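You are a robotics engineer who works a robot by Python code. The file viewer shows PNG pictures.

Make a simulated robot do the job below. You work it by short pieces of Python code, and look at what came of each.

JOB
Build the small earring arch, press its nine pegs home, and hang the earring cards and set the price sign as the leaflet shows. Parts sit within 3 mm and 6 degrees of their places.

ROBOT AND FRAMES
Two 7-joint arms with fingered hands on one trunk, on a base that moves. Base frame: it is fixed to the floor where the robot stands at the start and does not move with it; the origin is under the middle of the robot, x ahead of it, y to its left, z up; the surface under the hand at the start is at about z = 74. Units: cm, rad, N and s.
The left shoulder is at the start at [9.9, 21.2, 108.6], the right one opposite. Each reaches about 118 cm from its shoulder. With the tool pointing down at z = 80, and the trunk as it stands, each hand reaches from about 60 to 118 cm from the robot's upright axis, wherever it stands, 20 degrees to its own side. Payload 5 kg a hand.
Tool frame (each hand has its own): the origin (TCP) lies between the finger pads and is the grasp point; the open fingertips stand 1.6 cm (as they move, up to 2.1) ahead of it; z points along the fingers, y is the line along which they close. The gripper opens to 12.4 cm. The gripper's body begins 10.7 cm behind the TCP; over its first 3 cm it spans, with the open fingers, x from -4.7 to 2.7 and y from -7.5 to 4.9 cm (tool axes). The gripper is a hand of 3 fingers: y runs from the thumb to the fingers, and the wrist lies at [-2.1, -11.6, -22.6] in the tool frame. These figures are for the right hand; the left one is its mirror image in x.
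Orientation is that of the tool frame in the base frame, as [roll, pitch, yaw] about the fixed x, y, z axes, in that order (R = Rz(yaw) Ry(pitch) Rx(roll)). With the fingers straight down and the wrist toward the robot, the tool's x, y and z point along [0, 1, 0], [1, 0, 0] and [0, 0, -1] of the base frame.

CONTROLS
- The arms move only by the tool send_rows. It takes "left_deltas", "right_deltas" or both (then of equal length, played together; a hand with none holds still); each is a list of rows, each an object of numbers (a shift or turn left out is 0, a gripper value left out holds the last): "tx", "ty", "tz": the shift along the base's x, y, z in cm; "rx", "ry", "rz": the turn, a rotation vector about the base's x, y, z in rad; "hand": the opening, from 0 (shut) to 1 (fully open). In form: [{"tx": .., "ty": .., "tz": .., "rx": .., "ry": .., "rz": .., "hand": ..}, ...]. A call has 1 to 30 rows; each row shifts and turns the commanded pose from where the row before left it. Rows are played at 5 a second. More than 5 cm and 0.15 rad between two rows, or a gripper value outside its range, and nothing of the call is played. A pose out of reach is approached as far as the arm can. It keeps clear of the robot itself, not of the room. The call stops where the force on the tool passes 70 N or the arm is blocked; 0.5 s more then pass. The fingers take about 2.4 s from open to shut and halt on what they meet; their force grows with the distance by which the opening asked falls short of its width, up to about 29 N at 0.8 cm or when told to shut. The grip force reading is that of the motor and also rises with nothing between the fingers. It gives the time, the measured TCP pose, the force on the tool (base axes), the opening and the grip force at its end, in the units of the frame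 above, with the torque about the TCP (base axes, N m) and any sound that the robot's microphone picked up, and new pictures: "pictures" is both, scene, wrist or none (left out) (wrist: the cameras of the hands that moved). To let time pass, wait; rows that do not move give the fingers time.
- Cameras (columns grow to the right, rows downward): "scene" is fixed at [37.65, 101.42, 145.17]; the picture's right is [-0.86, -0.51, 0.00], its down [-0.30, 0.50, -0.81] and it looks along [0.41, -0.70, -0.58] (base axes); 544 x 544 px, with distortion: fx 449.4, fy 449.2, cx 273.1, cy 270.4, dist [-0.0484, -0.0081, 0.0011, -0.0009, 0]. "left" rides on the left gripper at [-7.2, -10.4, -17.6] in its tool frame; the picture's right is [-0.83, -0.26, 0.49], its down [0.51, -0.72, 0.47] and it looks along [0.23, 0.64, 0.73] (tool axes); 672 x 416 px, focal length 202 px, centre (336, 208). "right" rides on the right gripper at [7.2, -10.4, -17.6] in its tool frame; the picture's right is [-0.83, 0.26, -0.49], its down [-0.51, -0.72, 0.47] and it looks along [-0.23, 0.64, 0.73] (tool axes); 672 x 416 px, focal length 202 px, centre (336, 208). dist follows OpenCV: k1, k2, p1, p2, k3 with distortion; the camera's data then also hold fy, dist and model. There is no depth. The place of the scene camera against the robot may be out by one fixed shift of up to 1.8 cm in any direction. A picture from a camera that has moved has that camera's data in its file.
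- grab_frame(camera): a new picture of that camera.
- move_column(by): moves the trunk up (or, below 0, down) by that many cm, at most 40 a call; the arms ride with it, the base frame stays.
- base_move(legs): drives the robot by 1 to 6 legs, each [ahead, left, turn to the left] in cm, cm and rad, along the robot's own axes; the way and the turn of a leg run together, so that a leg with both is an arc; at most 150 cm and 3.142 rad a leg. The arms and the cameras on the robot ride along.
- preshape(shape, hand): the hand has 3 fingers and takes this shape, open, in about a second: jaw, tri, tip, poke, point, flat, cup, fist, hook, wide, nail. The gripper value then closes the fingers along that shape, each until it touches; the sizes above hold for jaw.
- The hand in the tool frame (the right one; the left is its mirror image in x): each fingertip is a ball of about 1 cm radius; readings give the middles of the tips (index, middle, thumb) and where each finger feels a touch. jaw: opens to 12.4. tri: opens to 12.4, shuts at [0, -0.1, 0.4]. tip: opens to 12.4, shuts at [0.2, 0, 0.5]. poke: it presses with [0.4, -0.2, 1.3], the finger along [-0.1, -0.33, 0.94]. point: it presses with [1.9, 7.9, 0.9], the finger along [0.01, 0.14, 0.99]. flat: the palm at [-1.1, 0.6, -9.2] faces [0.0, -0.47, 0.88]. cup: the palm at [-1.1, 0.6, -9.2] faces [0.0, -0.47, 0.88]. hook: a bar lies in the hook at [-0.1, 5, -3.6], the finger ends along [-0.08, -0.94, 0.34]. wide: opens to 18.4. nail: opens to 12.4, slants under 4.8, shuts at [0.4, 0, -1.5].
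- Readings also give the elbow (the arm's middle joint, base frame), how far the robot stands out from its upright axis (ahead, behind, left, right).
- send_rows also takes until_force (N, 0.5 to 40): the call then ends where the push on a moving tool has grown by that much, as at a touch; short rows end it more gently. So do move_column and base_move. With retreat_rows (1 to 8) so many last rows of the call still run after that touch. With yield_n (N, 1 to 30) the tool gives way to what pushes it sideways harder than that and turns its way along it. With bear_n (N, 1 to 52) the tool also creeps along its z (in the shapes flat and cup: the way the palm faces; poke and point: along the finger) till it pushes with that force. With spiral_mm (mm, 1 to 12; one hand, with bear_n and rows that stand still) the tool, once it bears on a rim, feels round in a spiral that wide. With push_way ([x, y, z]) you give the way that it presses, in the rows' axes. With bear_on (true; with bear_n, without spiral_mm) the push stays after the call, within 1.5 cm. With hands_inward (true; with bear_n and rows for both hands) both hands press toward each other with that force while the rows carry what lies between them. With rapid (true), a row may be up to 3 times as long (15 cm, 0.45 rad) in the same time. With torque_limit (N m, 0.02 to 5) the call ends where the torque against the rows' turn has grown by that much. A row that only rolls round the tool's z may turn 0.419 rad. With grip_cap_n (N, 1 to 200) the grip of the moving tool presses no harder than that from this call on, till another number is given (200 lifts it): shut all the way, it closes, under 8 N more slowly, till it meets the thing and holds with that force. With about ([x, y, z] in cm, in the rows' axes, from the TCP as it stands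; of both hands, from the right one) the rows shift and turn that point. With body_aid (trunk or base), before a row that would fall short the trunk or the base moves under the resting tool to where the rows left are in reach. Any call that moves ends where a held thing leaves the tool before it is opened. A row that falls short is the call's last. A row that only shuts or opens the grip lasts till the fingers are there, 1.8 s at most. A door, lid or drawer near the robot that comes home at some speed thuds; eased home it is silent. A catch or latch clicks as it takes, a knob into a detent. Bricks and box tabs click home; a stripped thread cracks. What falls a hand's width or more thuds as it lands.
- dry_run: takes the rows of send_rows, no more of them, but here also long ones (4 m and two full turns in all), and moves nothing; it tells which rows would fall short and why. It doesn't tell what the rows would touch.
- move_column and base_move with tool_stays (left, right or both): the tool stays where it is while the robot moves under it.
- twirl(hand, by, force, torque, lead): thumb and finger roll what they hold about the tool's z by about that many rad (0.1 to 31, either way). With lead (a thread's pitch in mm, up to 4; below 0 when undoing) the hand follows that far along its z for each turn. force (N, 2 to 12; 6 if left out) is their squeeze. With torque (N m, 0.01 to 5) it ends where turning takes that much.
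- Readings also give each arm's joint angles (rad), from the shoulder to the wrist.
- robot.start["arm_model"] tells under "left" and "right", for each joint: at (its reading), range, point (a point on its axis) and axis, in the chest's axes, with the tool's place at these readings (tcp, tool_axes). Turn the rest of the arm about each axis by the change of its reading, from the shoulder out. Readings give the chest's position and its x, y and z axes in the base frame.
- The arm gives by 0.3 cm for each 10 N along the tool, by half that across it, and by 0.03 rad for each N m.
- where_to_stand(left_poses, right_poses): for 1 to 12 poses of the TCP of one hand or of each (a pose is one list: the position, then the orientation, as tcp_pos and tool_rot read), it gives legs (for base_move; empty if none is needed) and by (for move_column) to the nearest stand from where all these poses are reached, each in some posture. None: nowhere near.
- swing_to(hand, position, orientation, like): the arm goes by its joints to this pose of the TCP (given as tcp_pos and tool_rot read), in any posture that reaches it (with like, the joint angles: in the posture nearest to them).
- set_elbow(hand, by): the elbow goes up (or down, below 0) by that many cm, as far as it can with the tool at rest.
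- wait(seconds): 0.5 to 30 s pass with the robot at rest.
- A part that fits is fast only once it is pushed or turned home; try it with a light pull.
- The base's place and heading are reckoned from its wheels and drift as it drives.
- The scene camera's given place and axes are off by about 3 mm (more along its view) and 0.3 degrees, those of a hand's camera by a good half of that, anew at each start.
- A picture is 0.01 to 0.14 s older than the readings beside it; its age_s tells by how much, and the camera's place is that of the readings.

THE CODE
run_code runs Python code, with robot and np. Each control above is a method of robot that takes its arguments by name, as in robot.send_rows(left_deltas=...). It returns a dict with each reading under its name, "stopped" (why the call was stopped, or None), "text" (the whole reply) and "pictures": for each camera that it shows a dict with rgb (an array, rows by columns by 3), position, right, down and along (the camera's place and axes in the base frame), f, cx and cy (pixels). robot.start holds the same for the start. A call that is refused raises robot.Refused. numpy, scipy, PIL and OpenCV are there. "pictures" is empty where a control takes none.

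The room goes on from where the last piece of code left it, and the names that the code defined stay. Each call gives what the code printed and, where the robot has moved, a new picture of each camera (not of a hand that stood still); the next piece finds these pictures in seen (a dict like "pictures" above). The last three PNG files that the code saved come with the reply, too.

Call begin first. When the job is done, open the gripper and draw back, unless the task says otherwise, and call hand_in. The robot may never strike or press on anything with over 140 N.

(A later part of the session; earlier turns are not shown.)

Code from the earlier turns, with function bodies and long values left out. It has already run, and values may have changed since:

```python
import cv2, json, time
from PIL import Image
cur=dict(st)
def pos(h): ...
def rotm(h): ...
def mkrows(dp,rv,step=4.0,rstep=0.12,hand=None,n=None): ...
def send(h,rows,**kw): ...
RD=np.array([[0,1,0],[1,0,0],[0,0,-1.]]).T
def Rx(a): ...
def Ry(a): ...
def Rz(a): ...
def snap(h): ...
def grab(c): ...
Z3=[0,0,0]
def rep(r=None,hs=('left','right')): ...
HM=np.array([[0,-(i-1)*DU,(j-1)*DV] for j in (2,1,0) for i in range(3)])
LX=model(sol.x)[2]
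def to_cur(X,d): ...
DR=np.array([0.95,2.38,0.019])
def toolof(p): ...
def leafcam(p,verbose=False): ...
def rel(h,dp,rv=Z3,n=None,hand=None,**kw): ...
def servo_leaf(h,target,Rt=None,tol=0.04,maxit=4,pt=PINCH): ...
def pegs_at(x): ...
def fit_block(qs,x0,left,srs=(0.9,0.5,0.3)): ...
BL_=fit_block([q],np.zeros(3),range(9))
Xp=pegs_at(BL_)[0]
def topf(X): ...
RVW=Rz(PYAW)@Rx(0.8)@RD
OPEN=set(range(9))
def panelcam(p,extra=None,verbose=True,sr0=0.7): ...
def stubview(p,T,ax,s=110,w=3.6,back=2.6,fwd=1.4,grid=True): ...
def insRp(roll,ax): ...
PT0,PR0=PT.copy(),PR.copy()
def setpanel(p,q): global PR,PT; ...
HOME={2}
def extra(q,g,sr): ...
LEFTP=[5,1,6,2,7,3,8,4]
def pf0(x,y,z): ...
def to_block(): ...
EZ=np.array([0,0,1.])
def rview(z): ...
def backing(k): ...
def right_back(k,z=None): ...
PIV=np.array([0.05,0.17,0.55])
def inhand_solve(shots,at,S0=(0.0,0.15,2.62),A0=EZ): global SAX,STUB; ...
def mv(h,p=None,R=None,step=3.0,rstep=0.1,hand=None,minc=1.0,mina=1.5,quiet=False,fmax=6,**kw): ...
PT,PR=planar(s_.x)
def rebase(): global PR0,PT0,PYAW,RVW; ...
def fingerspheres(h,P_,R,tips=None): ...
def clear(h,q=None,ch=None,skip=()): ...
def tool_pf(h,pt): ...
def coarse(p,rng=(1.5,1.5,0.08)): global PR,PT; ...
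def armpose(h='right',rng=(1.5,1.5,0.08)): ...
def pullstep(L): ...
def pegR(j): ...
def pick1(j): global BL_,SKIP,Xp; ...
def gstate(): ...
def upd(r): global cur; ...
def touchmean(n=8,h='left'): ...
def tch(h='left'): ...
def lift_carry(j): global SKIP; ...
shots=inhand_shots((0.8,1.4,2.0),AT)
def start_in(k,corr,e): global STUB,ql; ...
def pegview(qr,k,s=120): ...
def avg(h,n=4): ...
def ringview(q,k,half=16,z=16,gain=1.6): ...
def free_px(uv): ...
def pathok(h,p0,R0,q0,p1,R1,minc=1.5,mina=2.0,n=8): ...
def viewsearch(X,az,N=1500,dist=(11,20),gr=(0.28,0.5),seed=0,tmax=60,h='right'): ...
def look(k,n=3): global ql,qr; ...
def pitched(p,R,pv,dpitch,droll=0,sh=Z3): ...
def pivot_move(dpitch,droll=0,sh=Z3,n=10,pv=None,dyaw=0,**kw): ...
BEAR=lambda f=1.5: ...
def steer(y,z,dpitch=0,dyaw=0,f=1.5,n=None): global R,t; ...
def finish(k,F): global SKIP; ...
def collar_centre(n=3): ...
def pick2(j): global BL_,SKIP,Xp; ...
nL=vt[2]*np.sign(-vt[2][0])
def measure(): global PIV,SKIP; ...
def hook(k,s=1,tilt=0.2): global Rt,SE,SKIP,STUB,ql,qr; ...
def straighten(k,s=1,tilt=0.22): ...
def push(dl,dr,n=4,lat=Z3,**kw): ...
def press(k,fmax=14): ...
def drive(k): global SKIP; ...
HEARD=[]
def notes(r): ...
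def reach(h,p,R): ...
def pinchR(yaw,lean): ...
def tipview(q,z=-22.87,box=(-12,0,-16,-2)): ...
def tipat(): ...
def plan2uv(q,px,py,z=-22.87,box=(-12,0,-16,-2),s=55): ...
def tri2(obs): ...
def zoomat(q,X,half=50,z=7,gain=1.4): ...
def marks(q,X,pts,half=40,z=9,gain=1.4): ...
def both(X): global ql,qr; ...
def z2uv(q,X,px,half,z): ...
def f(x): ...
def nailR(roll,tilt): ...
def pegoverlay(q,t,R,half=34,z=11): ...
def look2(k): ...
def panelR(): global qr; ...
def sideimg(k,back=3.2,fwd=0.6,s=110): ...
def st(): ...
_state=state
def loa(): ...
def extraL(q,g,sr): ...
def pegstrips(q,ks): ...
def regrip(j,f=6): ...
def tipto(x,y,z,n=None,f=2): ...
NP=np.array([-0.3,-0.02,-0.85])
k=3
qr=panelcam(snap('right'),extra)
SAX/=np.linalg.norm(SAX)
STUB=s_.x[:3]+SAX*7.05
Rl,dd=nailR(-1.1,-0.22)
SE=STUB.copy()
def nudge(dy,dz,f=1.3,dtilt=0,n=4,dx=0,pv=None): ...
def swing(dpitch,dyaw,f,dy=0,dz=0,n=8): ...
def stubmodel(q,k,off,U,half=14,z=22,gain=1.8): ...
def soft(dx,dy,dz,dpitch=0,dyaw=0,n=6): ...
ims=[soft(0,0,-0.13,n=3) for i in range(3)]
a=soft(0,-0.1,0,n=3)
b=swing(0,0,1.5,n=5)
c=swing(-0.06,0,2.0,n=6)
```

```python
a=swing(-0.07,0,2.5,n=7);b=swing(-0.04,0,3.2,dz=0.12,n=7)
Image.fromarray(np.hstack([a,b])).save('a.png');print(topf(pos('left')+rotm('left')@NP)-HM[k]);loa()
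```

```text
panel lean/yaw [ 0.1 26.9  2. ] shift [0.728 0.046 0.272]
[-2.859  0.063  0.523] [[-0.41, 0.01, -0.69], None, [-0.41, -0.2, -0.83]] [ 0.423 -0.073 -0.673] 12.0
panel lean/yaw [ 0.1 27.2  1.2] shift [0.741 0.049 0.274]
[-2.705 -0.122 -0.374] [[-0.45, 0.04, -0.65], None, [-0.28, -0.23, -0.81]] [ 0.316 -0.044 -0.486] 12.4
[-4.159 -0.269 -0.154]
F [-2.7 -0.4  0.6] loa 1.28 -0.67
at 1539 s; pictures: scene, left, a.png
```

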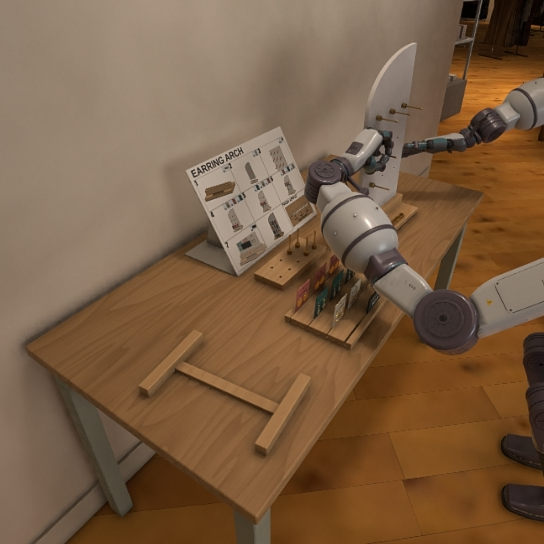

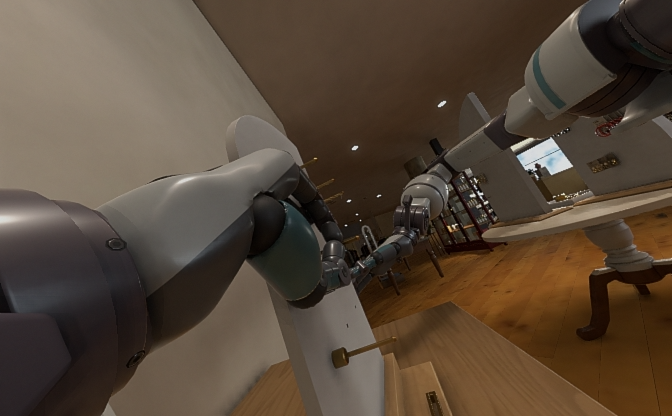

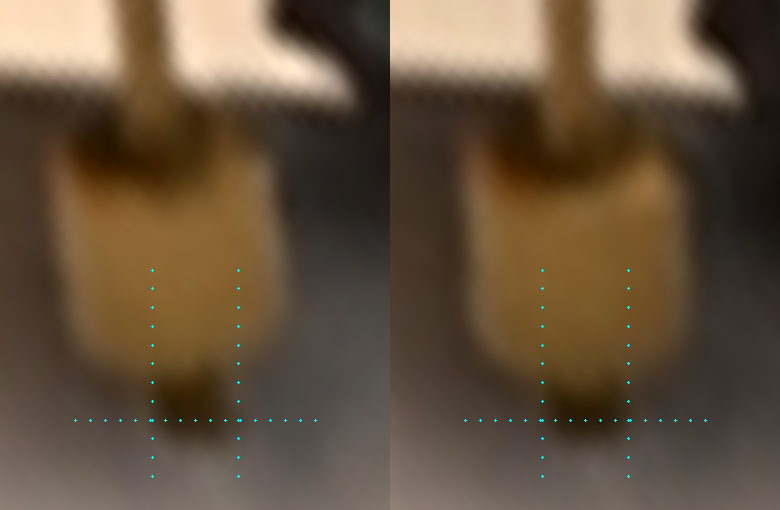

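```python
def statek(k,r=None,extra=None):
    r2=upd(robot.wait(seconds=0.5));d=topf(pos('left')+rotm('left')@NP)-HM[k]
    FL=np.array(cur['left_wrist_force'])@PR;FR=np.array(cur['right_wrist_force'])@PR
    print('NP',d.round(2),'FL',FL.round(1),'FR',FR.round(1),'g',cur['left_grip_force'],'touch',tch(),'R',topf(pos('right')).round(2))
    for rr in (r,r2):
        if rr: notes(rr)
    return d,FL,FR,np.array([0.1,0,0])
state=statek
SKIP=set();mv('right',pf0(3,-22,-10),RVW,quiet=True)
SKIP={'panel'}
d,FL,FR,sh=backing(k);HEARD.clear()
r=push(0.15,0.25,lat=np.array([0,0.12,0.05]));d,FL,FR,sh=state(k,r)
r=pivot_move(-0.07*dd[2],0,Z3,n=8,pv=NP,dyaw=-0.07*dd[1]);d,FL,FR,sh=state(k,r);loa()
for i in range(6):
    sn=any('snap' in x for x in HEARD)
    if sn or FL[0]<-12.5 or abs(FL[0]+FR[0])>4.5 or np.abs(FL[1:]).max()>3.5: break
    bal=np.clip((FL[0]+FR[0])*0.03,-0.08,0.08)
    r=push(0.15+bal,0.2-bal,lat=np.array([0,*np.clip((np.array([-0.05,-0.1])-d[1:])*0.7,-0.08,0.08)]));d,FL,FR,sh=state(k,r)
loa();sn=any('snap' in x for x in HEARD);print(sn,cur['t'])
```

```text
right at [ 68.79 -27.57 103.81] clr ('peg1', 3.8, 34) aa 4.5 el [45.01, -64.63, 97.0] mj 0.34
STOP stopped in row 19 (right hand): the force on the tool changed by as much as was asked; the commanded pose now lies on the row's line, as far along as the tool got
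touch R [None, [-1.46, 12.92, -1.53], None]
NP [-4.14 -0.25 -0.17] FL [-2.8  0.8 -1. ] FR [1.6 0.2 0. ] g 12.1 touch [[-0.37, 0.03, -0.69], [1.92, 3.79, -7.01], [-0.24, -0.17, -0.81]] R [-4.13 -2.76  3.68]
NP [-4.04 -0.22 -0.13] FL [-4.2 -0.4 -0.5] FR [ 3.6  0.3 -0.7] g 12.1 touch [[-0.41, -0.03, -0.69], [1.9, 3.72, -7.11], [-0.32, -0.28, -0.78]] R [-4.31 -2.81  3.65]
NP [-4.   -0.21 -0.33] FL [-4.1 -0.7 -1.7] FR [4.5 1.4 0.2] g 12.2 touch [[-0.23, 0.0, -0.72], None, [-0.26, -0.19, -0.81]] R [-4.29 -2.79  3.65]
F [-4.1 -0.8  1.7] loa 1.36 -1.29
NP [-4.05 -0.33 -0.13] FL [-7.3 -1.7 -1.8] FR [ 5.5  1.2 -0.6] g 11.8 touch [[-0.25, -0.04, -0.69], None, [-0.23, -0.16, -0.8]] R [-4.6  -2.85  3.68]
NP [-3.81 -0.23 -0.08] FL [-8.2 -1.7 -1.2] FR [ 7.5  0.3 -0.4] g 12.0 touch [[-0.32, -0.02, -0.68], None, [-0.3, -0.23, -0.86]] R [-4.6  -2.75  3.64]
NP [-3.76 -0.12 -0.17] FL [-10.5  -1.7  -1.9] FR [ 9.6 -1.4  1.3] g 11.4 touch [[-0.28, 0.06, -0.74], None, [-0.28, -0.12, -0.84]] R [-4.65 -2.71  3.67]
NP [-3.58  0.06 -0.13] FL [-9.2 -1.7 -2.1] FR [10.6 -0.1 -1.2] g 12.1 touch [[-0.31, 0.06, -0.66], [2.37, 3.79, -7.89], [-0.27, -0.17, -0.74]] R [-4.85 -2.61  3.63]
  ! heard: snap
F [-9.5 -0.9  3.3] loa 0.82 -2.67
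True 1567.3
at 1567 s; pictures: scene, right, left
```

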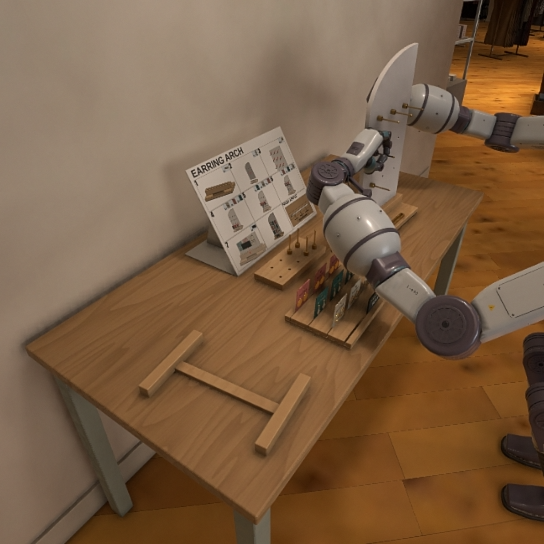

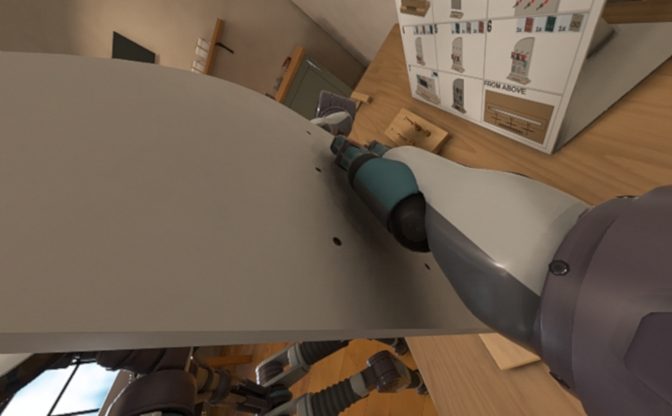

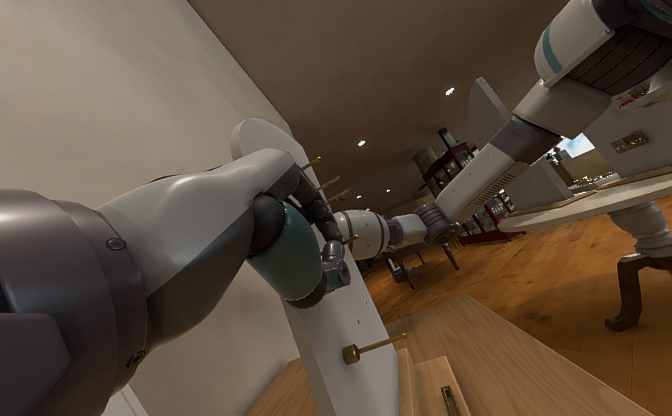

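```python
r=push(-0.5,-0.9,n=8,lat=np.array([0,-0.1,-0.1]));d,FL,FR,sh=state(k,r)
r=push(-0.2,-1.6,n=5);d,FL,FR,sh=state(k,r)
r=send('left',[dict(hand=0.14),{},{}]);notes(r)
r=rel('left',PR@(np.array([-1.0,0,0])-dd*2.5),n=8,until_force=3)
r=rel('left',PR@(np.array([-5,0,0])-dd*2),n=8,until_force=3)
state=_state
HOME.add(k);OPEN.discard(k);SKIP={'panel'}
right_back(k);SKIP=set()
q=armpose('right',(0.8,0.8,0.03))
Image.fromarray(pegstrips(q,[3,6])).save('a.png');print(cur['t'],cur['left_elbow'])
```

```text
NP [-3.91 -0.04 -0.19] FL [-1.7 -1.7 -1.3] FR [2.4 0.3 0.4] g 11.9 touch [[-0.33, 0.03, -0.81], [2.4, 3.83, -8.0], [-0.39, -0.2, -0.79]] R [-4.49 -2.9   3.72]
NP [-3.98  0.01 -0.11] FL [ 0.9 -1.7 -2.1] FR [ 0.7 -0.6 -0.7] g 12.2 touch [[-0.28, 0.01, -0.68], [2.38, 3.89, -8.0], [-0.32, -0.22, -0.79]] R [-2.9  -2.86  3.56]
right holes [4, 5, 7, 8] res 0.49 [0.014 0.007 0.002] [-0.1  0.5  0.2]
arch off home [-0.113 -0.47 ] yaw 0.014 [3, 'L16', 'R13']
1587.1 [36.18, 32.78, 85.23]
at 1587 s; pictures: scene, right, left, a.png
```

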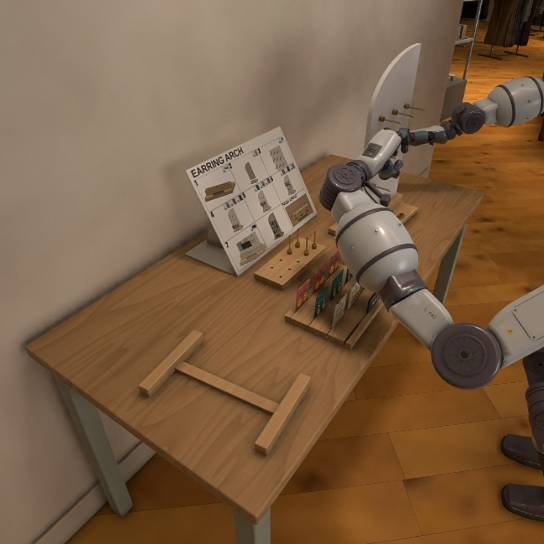

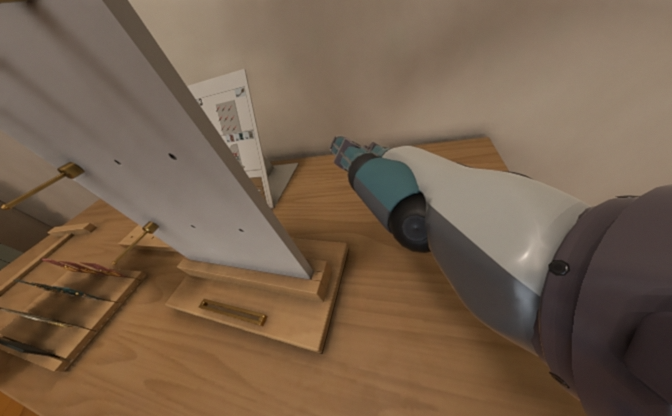

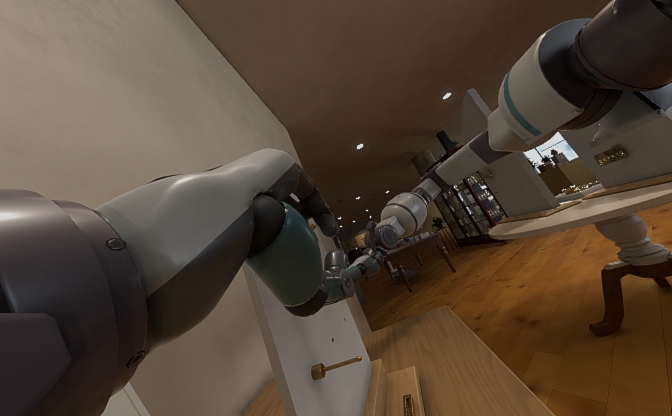

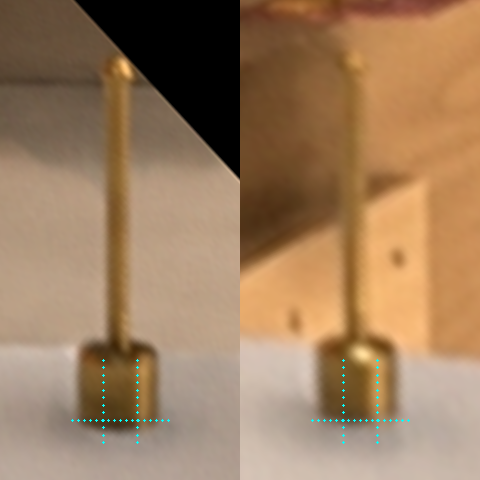

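```python
SKIP=set()
mv('left',pf0(-13,18,5),PR0@Rx(-0.4)@pinchR(-1.3,0.4))
mv('left',pf0(-10,24,8),PR0@insRp(1.0,EZ))
mv('left',[76,16,100],Rz(-0.1)@Ry(-0.3)@RD)
r=upd(robot.set_elbow(hand='left',by=max(1,116-cur['left_elbow'][2])));print(cur['left_elbow'])
print(LEFTP,pegs_at(BL_).round(2))
def nailsph(op=0.5):
    ch=[[(-0.45,1.75+op,-1.45,1.0),(-0.6,3.4+op,-2.6,1.1),(-0.8,5.2+op,-4.6,1.2),(-0.9,3.9,-10.3,1.2)],[(-0.3,-1.8-op,-1.6,1.1),(-0.4,-3.9-op,-2.4,1.4),(-0.5,-6-op,-6.5,1.6),(-0.5,-5,-12,2)],[(1.3,-0.4,-5.7,1.0),(1.35,1.5,-4.6,1.1),(1.4,4.4,-4.2,1.2),(1.5,3.7,-10.3,1.2)]]
    return np.array([np.array(c[i])*(1-f)+np.array(c[i+1])*f for c in ch for i in range(3) for f in np.linspace(0,1,5)])
NC=np.array([-0.42,-0.05,-0.47])
def pegclear(j,yaw,left):
    R=Rz(yaw)@RD;Xs=pegs_at(BL_);S_=nailsph();P_=Xs[j]+(S_[:,:3]-NC)@R.T;o=9
    for m in left:
        if m==j: continue
        dz=np.maximum(P_[:,2]-(Xs[m][2]+6.1),0);o=min(o,(np.hypot(np.linalg.norm(P_[:,:2]-Xs[m][:2],axis=1),dz)-S_[:,3]-0.25).min())
    return round(o,1),round((((P_-c_leaf)@nL)-S_[:,3]).min(),1)
c_leaf=LX.mean(0)
for j,left in ((7,[7,3,8,4]),(3,[7,3,8,4]),(3,[3,8,4]),(8,[3,8,4]),(8,[8,4]),(4,[8,4])):
    print(j,left,[(round(y,1),pegclear(j,y,left)[0]) for y in np.arange(-0.8,0.7,0.2)],pegclear(j,-0.1,left)[1])
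```

```text
left at [ 61.73  -5.74 104.77] clr ('peg0', 8.6, 20) aa 37.1 el [32.1, 47.56, 104.6] mj 0.35
left at [ 65.76   0.02 107.56] clr ('cards', 12.2, 13) aa 41.7 el [19.01, 44.74, 84.48] mj 0.13
left at [ 75.85  15.84 100.18] clr ('leaflet', 13.2, 20) aa 54.7 el [33.46, 36.85, 86.36] mj 0.43
[27.13, 51.07, 115.81]
[7, 3, 8, 4] [[83.49 19.79 76.05]
 [83.17 15.6  76.05]
 [82.85 11.42 76.05]
 [82.53  7.24 76.05]
 [82.21  3.05 76.05]
 [87.55 17.38 76.05]
 [87.23 13.2  76.05]
 [86.91  9.01 76.05]
 [86.59  4.83 76.05]]
7 [7, 3, 8, 4] [(np.float64(-0.8), np.float64(1.8)), (np.float64(-0.6), np.float64(2.3)), (np.float64(-0.4), np.float64(1.8)), (np.float64(-0.2), np.float64(1.0)), (np.float64(-0.0), np.float64(0.1)), (np.float64(0.2), np.float64(-0.8)), (np.float64(0.4), np.float64(-1.5)), (np.float64(0.6), np.float64(-0.7))] 2.4
3 [7, 3, 8, 4] [(np.float64(-0.8), np.float64(-0.9)), (np.float64(-0.6), np.float64(-0.8)), (np.float64(-0.4), np.float64(-1.0)), (np.float64(-0.2), np.float64(-0.6)), (np.float64(-0.0), np.float64(-1.4)), (np.float64(0.2), np.float64(-0.5)), (np.float64(0.4), np.float64(-1.2)), (np.float64(0.6), np.float64(-0.6))] 6.1
3 [3, 8, 4] [(np.float64(-0.8), np.float64(-0.9)), (np.float64(-0.6), np.float64(-0.8)), (np.float64(-0.4), np.float64(-1.0)), (np.float64(-0.2), np.float64(-0.1)), (np.float64(-0.0), np.float64(0.8)), (np.float64(0.2), np.float64(1.7)), (np.float64(0.4), np.float64(2.4)), (np.float64(0.6), np.float64(1.9))] 6.1
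8 [3, 8, 4] [(np.float64(-0.8), np.float64(-0.4)), (np.float64(-0.6), np.float64(-1.4)), (np.float64(-0.4), np.float64(-1.0)), (np.float64(-0.2), np.float64(-0.1)), (np.float64(-0.0), np.float64(0.1)), (np.float64(0.2), np.float64(-0.8)), (np.float64(0.4), np.float64(-1.5)), (np.float64(0.6), np.float64(-0.7))] 2.4
8 [8, 4] [(np.float64(-0.8), np.float64(3.2)), (np.float64(-0.6), np.float64(2.6)), (np.float64(-0.4), np.float64(1.8)), (np.float64(-0.2), np.float64(1.0)), (np.float64(-0.0), np.float64(0.1)), (np.float64(0.2), np.float64(-0.8)), (np.float64(0.4), np.float64(-1.5)), (np.float64(0.6), np.float64(-0.7))] 2.4
4 [8, 4] [(np.float64(-0.8), np.float64(1.3)), (np.float64(-0.6), np.float64(0.8)), (np.float64(-0.4), np.float64(0.2)), (np.float64(-0.2), np.float64(-0.6)), (np.float64(-0.0), np.float64(-1.4)), (np.float64(0.2), np.float64(-0.5)), (np.float64(0.4), np.float64(-1.2)), (np.float64(0.6), np.float64(-0.6))] 6.1
at 1601 s; pictures: scene, left
```

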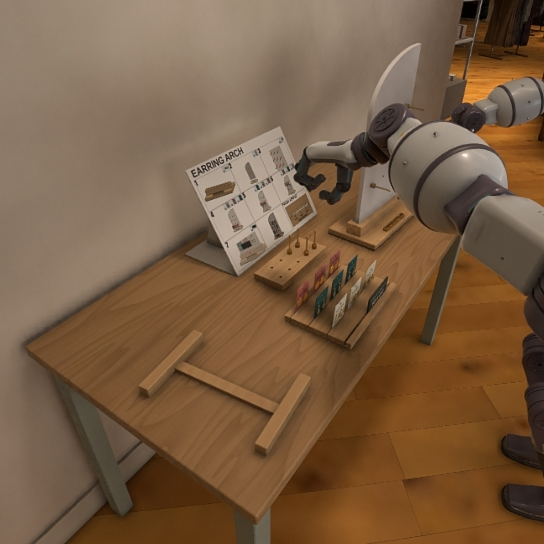

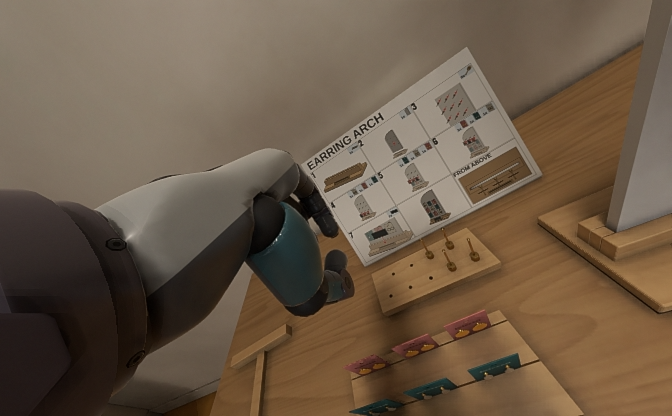

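```python
YAWN={7:-0.5,3:0.35,8:-0.5,4:-0.1};NCc=np.array([-0.5,0.0,-0.47])
def nRo(j): return Rz(YAWN[j])@RD
def nR(j): return Rz(-DR[2])@nRo(j)
def pickn1(j):
    global BL_,Xp,SKIP
    SKIP={'leaflet'}
    to_block();Xp=pegs_at(BL_)[j];Xc=to_cur(Xp,DR)
    mv('left',Xc+[-2.5,3,12],Rz(0.0)@RD,hand=0.19,quiet=True);q1=leafcam(snap('left'))
    SKIP={'pegs','leaflet'}
    mv('left',Xc+[0,0,7.6]-nR(j)@NCc,nR(j));q2=leafcam(snap('left'))
    BL_=fit_block([q1,q2],BL_,LEFTP,srs=(0.6,0.35,0.3));Xp=pegs_at(BL_)[j]
    q=servo_leaf('left',Xp+[0,0,6.8],nRo(j),pt=NCc,tol=0.12,maxit=3)
    r=rel('left',[0,0,-5.2],n=12,until_force=2.5)
    if r['stopped']: raise RuntimeError('touch on the way down')
    q=servo_leaf('left',Xp+[0,0,0.7],nRo(j),pt=NCc,tol=0.05)
    r=send('left',mkrows([0,0,-1.0],Z3,n=12),until_force=1.5)
    r=send('left',[{},{},{}],bear_n=2.5)
    q=leafcam(snap('left'));t,R=toolof(q);c=R.T@(Xp-t);print('peg base in tool',c,cur['left_wrist_force'],tch(),cur['left_fingertips']);return q
def ownview(n=2,z=9):
    p=avg('left',n);return np.clip(cv2.resize(p['rgb'][205:285,295:375],None,fx=z,fy=z,interpolation=cv2.INTER_CUBIC)*1.8,0,255).astype(np.uint8)
q=pickn1(7);a=ownview()
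r=send('left',[dict(hand=0.0),{},{},{},{}],grip_cap_n=5,bear_n=2.5);rep(r,['left']);notes(r)
Image.fromarray(np.hstack([a,ownview()])).save('a.png')
```

```text
left at [86.63  7.11 83.04] clr ('leaflet', 2.2, 15) aa 47.8 el [41.45, 39.8, 110.51] mj 0.84
block [-0.144  0.746 -0.012] n 14 med 0.05
servo err [ 0.015  0.1   -0.005] [-1.698 -0.664  1.894] 1
servo err [ 0.015  0.033 -0.002] [-3.137 -3.05  -0.485] 1
STOP stopped in row 8 (left hand): the force on the tool changed by as much as was asked; the commanded pose now lies on the row's line, as far along as the tool got
peg base in tool [-0.529 -0.065 -0.343] [0.4, 0.8, 2.0] [[-1.01, 1.59, -0.52], None, None] [[-0.5, 2.22, -1.48], [1.27, -0.4, -5.69], [-0.17, -2.22, -1.59]]
left [86.52  6.67 75.77] F [0.2, 0.0, 1.7] M [-0.04, -0.01, -0.02] op 0.98 g 5.0 touch [[-0.68, 0.62, -1.17], None, [-0.54, -0.74, -1.68]] tips [[-0.55, 1.3, -1.52], [1.26, -0.42, -6.81], [-0.39, -1.74, -1.71]]
at 1617 s; pictures: scene, left, a.png
```

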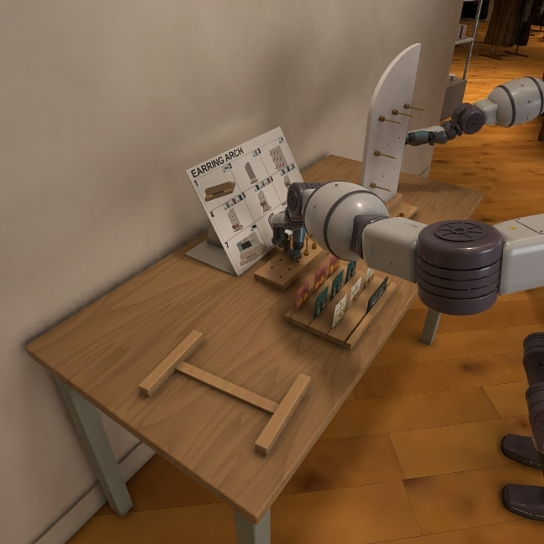

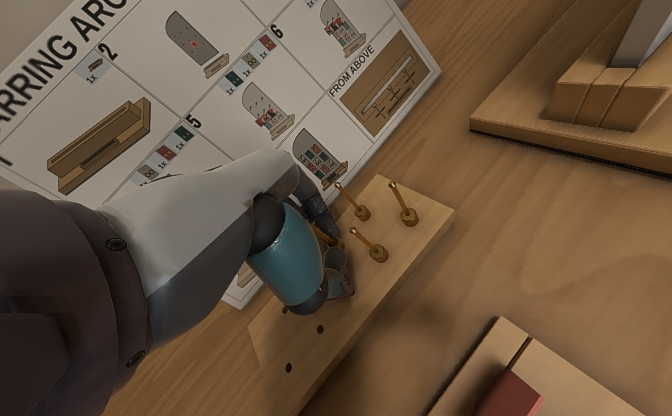

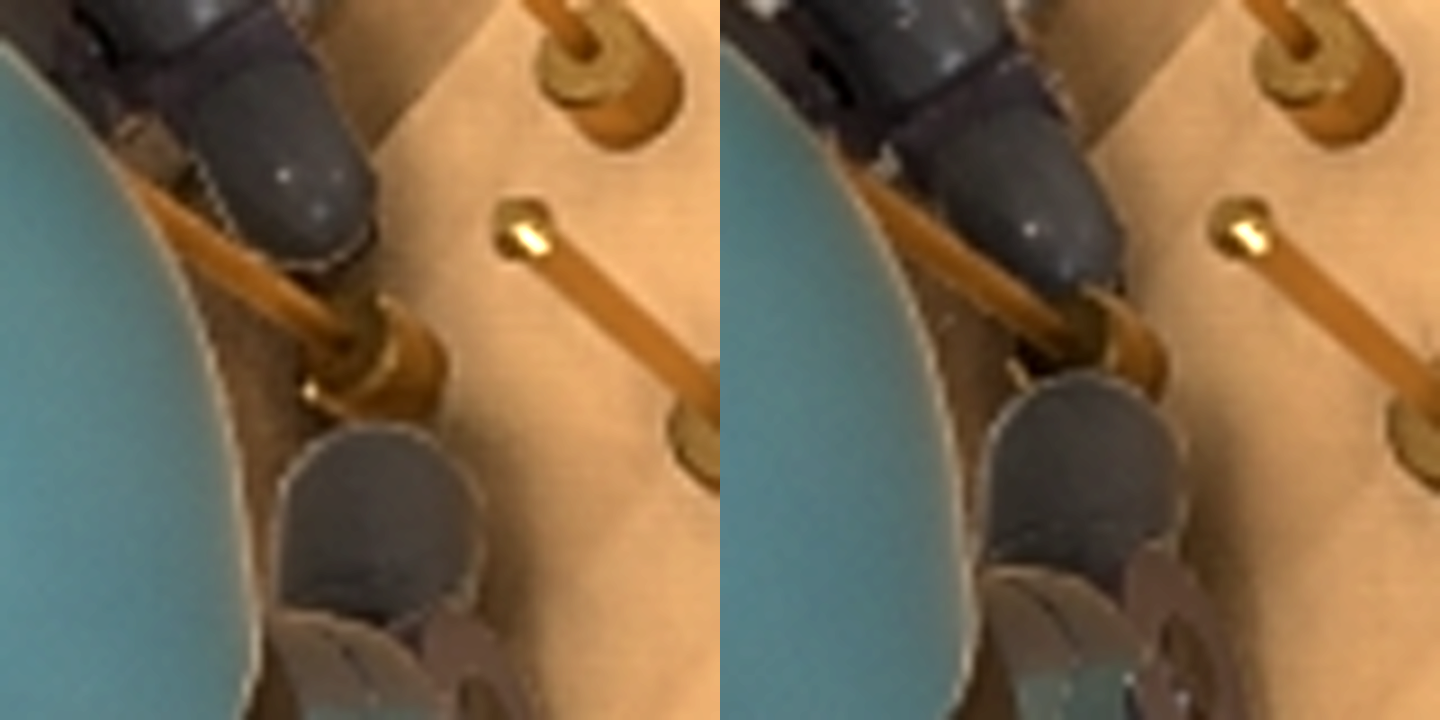

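```python
def tmean(n=5,h='left'):
    T=[]
    for i in range(n):
        r=upd(robot.wait(seconds=0.5));notes(r);tc=r.get(h+'_touch')
        if tc and tc[0] is not None and tc[2] is not None: T.append([tc[0],tc[2]])
    print(round(cur['t']),np.mean(T,0).round(2).tolist() if T else None,len(T),cur[h+'_opening'],cur[h+'_grip_force'],cur[h+'_fingertips'][0],cur[h+'_fingertips'][2])
r=send('left',mkrows([0,0,0.7],Z3,n=4)+[{},{}]);tmean();ims=[ownview(z=6)]
for i in range(2): robot.wait(seconds=20);tmean();ims.append(ownview(z=6))
Image.fromarray(np.hstack(ims)).save('a.png')
```

```text
1621 [[-0.61, 0.63, -1.39], [-0.48, -0.81, -1.61]] 5 0.99 3.2 [-0.55, 1.3, -1.52] [-0.39, -1.74, -1.71]
1643 [[-0.6, 0.63, -1.4], [-0.52, -0.8, -1.61]] 5 0.99 2.8 [-0.55, 1.3, -1.52] [-0.39, -1.74, -1.71]
1666 [[-0.61, 0.59, -1.38], [-0.53, -0.79, -1.62]] 5 1.0 3.2 [-0.55, 1.3, -1.52] [-0.39, -1.74, -1.71]
at 1666 s; pictures: scene, left, a.png
```

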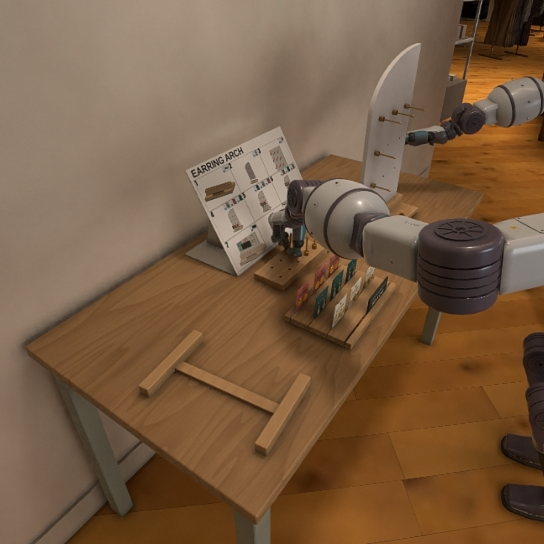

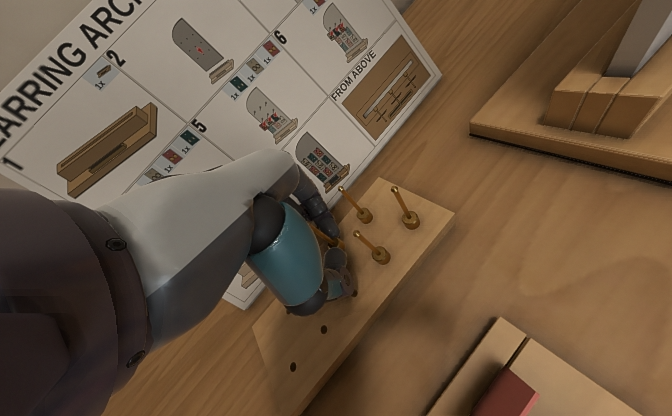

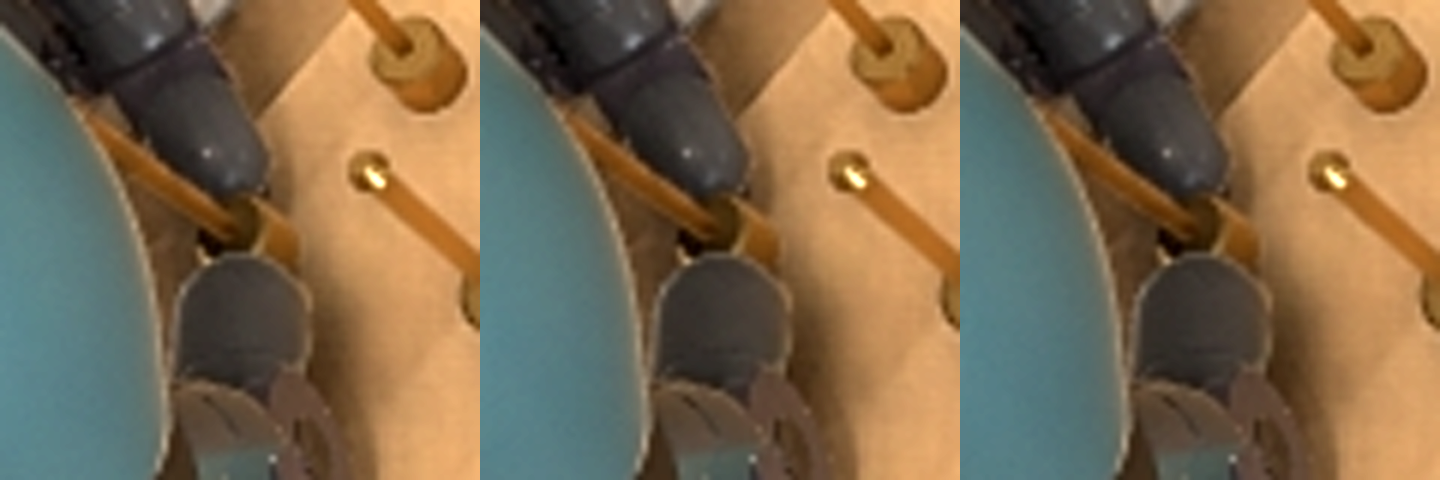

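```python
r=send('left',[dict(hand=0.0),{},{},{}],grip_cap_n=9);tmean();ims=[ownview(z=6)]
r=send('left',mkrows([0,0,0.7],Z3,n=4)+[{},{}]);tmean();ims.append(ownview(z=6))
for i in range(2): robot.wait(seconds=25);tmean();ims.append(ownview(z=6))
Image.fromarray(np.hstack(ims)).save('a.png');q=leafcam(snap('left'));t,R=toolof(q);print(R.T@(Xp-t))
```

```text
1669 [[-0.71, 0.61, -1.41], [-0.48, -0.82, -1.48]] 5 0.85 4.2 [-0.61, 1.3, -1.38] [-0.24, -1.72, -1.59]
1673 [[-0.7, 0.6, -1.4], [-0.51, -0.81, -1.53]] 5 0.85 3.6 [-0.61, 1.3, -1.38] [-0.24, -1.72, -1.59]
1701 [[-0.63, 0.57, -1.4], [-0.52, -0.79, -1.51]] 5 0.86 4.3 [-0.61, 1.3, -1.38] [-0.24, -1.72, -1.59]
1728 [[-0.71, 0.51, -1.39], [-0.52, -0.78, -1.49]] 5 0.87 3.7 [-0.61, 1.29, -1.52] [-0.24, -1.72, -1.59]
[-0.493  0.005  1.009]
at 1729 s; pictures: scene, left, a.png
```

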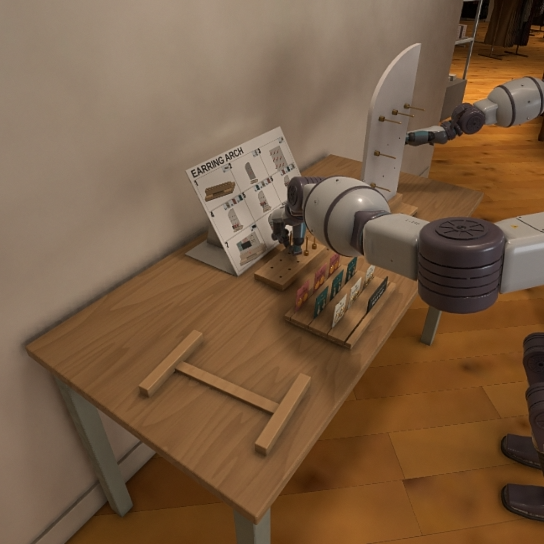

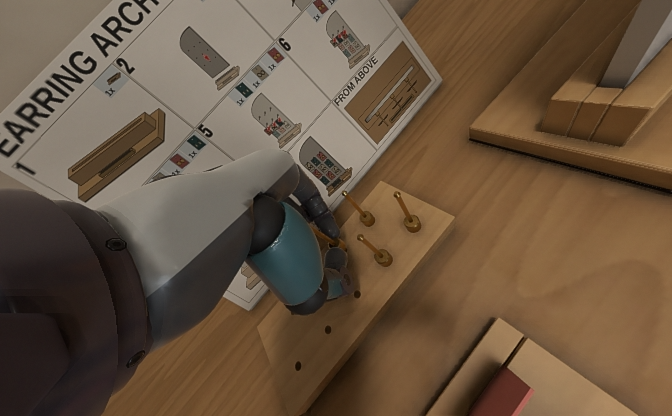

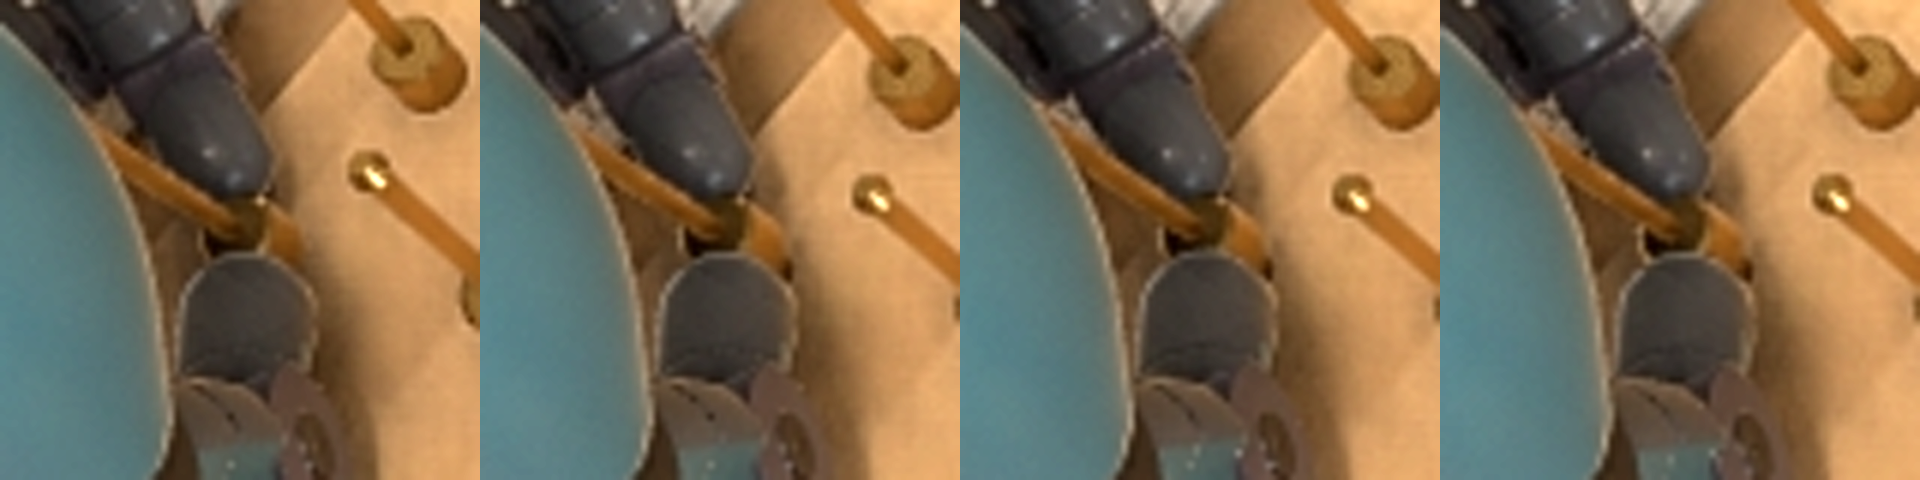

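```python
_fs=fingerspheres
def fingerspheres(h,P_,R,tips=None):
    if cur[h+'_shape']=='nail' and cur[h+'_opening']<4.5 and tips is None:
        S_=nailsph(max(0,cur[h+'_opening']/2-0.7));X=S_[:,:3]*([1,1,1] if h=='left' else [-1,1,1]);return P_+X@R.T,S_[:,3]
    return _fs(h,P_,R,tips)
def lift_carry(j):
    global SKIP
    r=rel('left',[0,0,7.0],n=8);rep(r,['left'])
    if tch() is None: raise RuntimeError('no touch')
    LEFTP.remove(j);SKIP={'pegs','leaflet'}
    mv('left',[76,16,100],Rz(-0.1)@Ry(-0.3)@RD,quiet=True,step=2,rstep=0.07);SKIP=set()
    r=mv('left',pf0(-9,22,10),PR0@insRp(1.0,EZ),step=2,rstep=0.07);print(tch())
S0N=np.array([-0.6,-0.08,0.52]);ATN=(-2.5,-3,18)
def measure():
    global PIV,SKIP,shots
    SKIP={'panel'};PIV=np.array([-0.65,-0.08,-1.45]);shots=[];at=np.array(ATN,float)
    mv('left',pf0(-8.5,at[1],at[2]),PR0@insRp(1.1,EZ),quiet=True,step=2.5);rview(at[2])
    for ro in (0.9,1.45,2.0):
        Rt=insRp(ro,EZ);mv('left',pf0(*(at-Rt@S0N)),PR0@Rt,quiet=True,rstep=0.08)
        p=snap('left');ql=panelcam(p,extra,verbose=False);setpanel(p,ql);pr_=grab('right');shots.append((ql,panelcam(pr_,extra,verbose=False),pr_));print(extra.used,tch())
    mv('left',pf0(-8.5,at[1],at[2]),PR0@insRp(2.0,EZ),quiet=True)
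    ims=inhand_solve(shots,at,S0N);print(cur['t']);return np.hstack(ims)
a=ownview(z=6);lift_carry(7);b=ownview(z=6)
im=measure();Image.fromarray(im).save('b.png');Image.fromarray(np.hstack([a,b,ownview(z=6)])).save('a.png')
```

```text
left [86.47  6.66 84.02] F [-1.5, -0.7, 0.0] M [0.01, 0.02, 0.02] op 0.87 g 4.1 touch [[-0.71, 0.46, -1.32], None, [-0.47, -0.77, -1.54]] tips [[-0.61, 1.29, -1.52], [1.23, -0.37, -6.66], [-0.24, -1.72, -1.59]]
left at [ 66.19  -2.17 109.66] clr ('peg0', 11.0, 25) aa 40.2 el [24.74, 51.25, 104.71] mj 0.13
[[-0.61, 0.52, -1.32], None, [-0.52, -0.78, -1.54]]
[1, 2, 'L17', 'R21'] [[-0.72, 0.48, -1.49], None, [-0.51, -0.82, -1.48]]
[1, 2, 'L20', 'R20'] [[-0.69, 0.57, -1.38], None, [-0.45, -0.84, -1.56]]
[1, 2, 'L17', 'R18'] [[-0.75, 0.49, -1.57], None, [-0.53, -0.93, -1.53]]
shifts [[0.0, 0.0], [0.49, -0.24], [0.45, -0.09]] STUB [-0.459  1.163 -0.356] res [-0.21  -0.099  0.362  0.032 -0.207  0.067] ax [0.288 0.534 0.795] slopes [-0.145  0.394 -0.278] w [0.61 0.85 0.62]
1751.6
at 1752 s; pictures: scene, right, left, b.png, a.png
```

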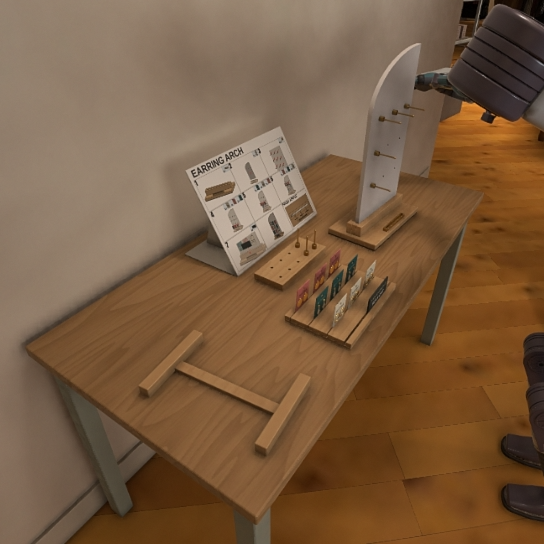

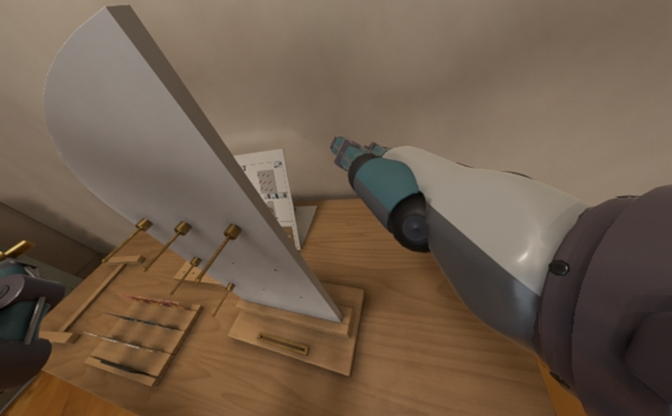

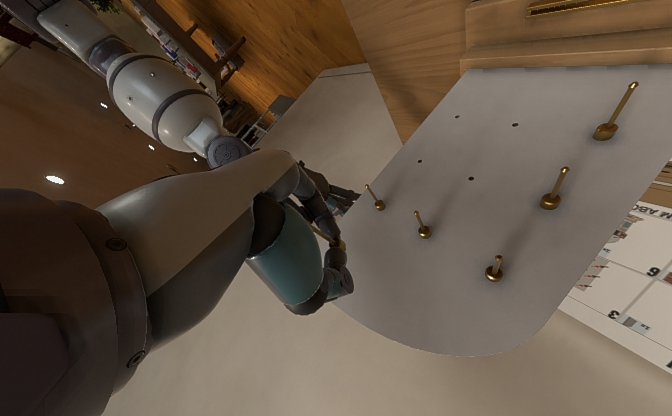

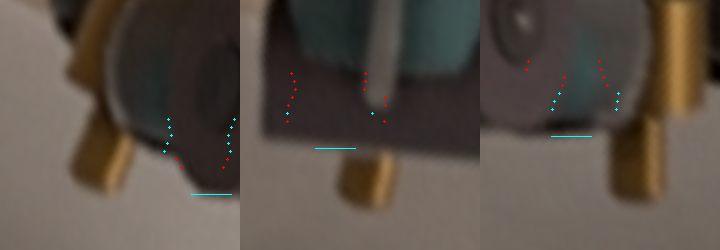

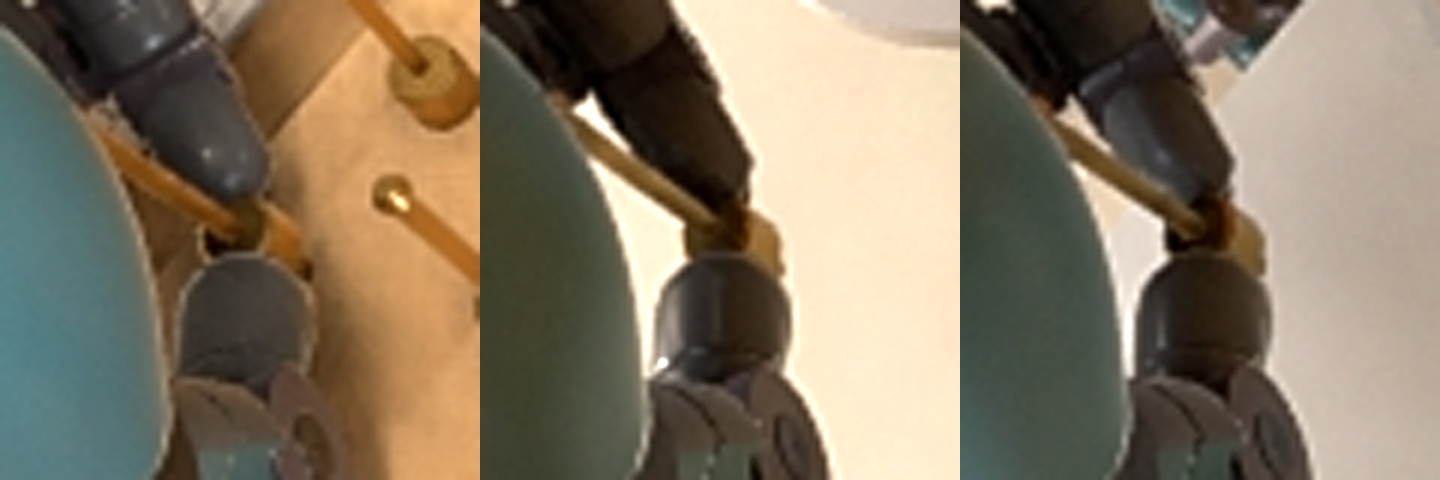

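```python
def stub_end(q,T,ax,s=100):
    # silhouette of the last 4 mm of the stub against the grey panel
    im,e=stubview(q,T,ax,s=s,w=2.4,back=1.6,fwd=0.8,grid=False);f=im.astype(float)
    bgc=np.median(np.vstack([f[-25:].reshape(-1,3)]),0)
    sat=(f[...,0]-f[...,2])/(f.sum(2)/3+10);sb=np.median(sat[-25:])
    m=np.clip((sat-sb)/0.45,0,1)
    prof=m[:,70:170].sum(1);rows=np.where(prof>25)[0];yend=rows.max()
    band=slice(max(yend-45,0),yend-12);pr=m[band].mean(0);pr[pr<0.15]=0
    c0=int(np.argmax(np.convolve(pr,np.ones(55),'same')));w=np.zeros_like(pr);w[max(0,c0-50):c0+50]=1
    cx=(pr*w*np.arange(len(pr))).sum()/(pr*w).sum();wid=(pr*w).sum()/s
    v=T-q['position'];v/=np.linalg.norm(v);sg=abs(v@ax)
    im=im.copy();cv2.line(im,(int(cx-28),yend),(int(cx+28),yend),(0,255,255),1);cv2.line(im,(int(cx),yend-45),(int(cx),yend),(0,255,255),1)
    return cx/s-1.2,yend/s-1.6-0.24*sg/np.sqrt(1-sg*sg),wid,e,im,sg/np.sqrt(1-sg*sg)
def solve2(shots,S0):
    global STUB,SAX
    STUB=np.array(S0,float);ax0=EZ.copy()
    for it in range(3):
        A=[];b=[];ims=[];ws=[]
        for ql_,qr_,_ in shots:
            t,R=toolof(ql_);T=t+R@STUB;ax=R@ax0;m0,m1,wd,e,im,tg=stub_end(qr_,T,ax);ims.append(im);ws.append(wd)
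            v=T-qr_['position'];v=v-(v@ax)*ax;v/=np.linalg.norm(v)
            A+=[R.T@e,(ax0-tg*(R.T@v))*0.4];b+=[m0,m1*0.4]
        d=np.linalg.lstsq(np.array(A),np.array(b),rcond=None)[0];STUB=STUB+d;ax0=(STUB-PIV)/np.linalg.norm(STUB-PIV)
    SAX=ax0;print('STUB',STUB,'ax',SAX,'res',(np.array(A)@d-b).round(3),'w',np.round(ws,2));return np.hstack(ims)
Image.fromarray(cv2.resize(solve2(shots,S0N),None,fx=2,fy=2)).save('a.png')
```

```text
STUB [-0.552 -0.196  0.465] ax [ 0.051 -0.061  0.997] res [-0.003  0.01   0.005 -0.019 -0.003  0.009] w [0.56 0.57 0.56]
at 1752 s; pictures: a.png
```

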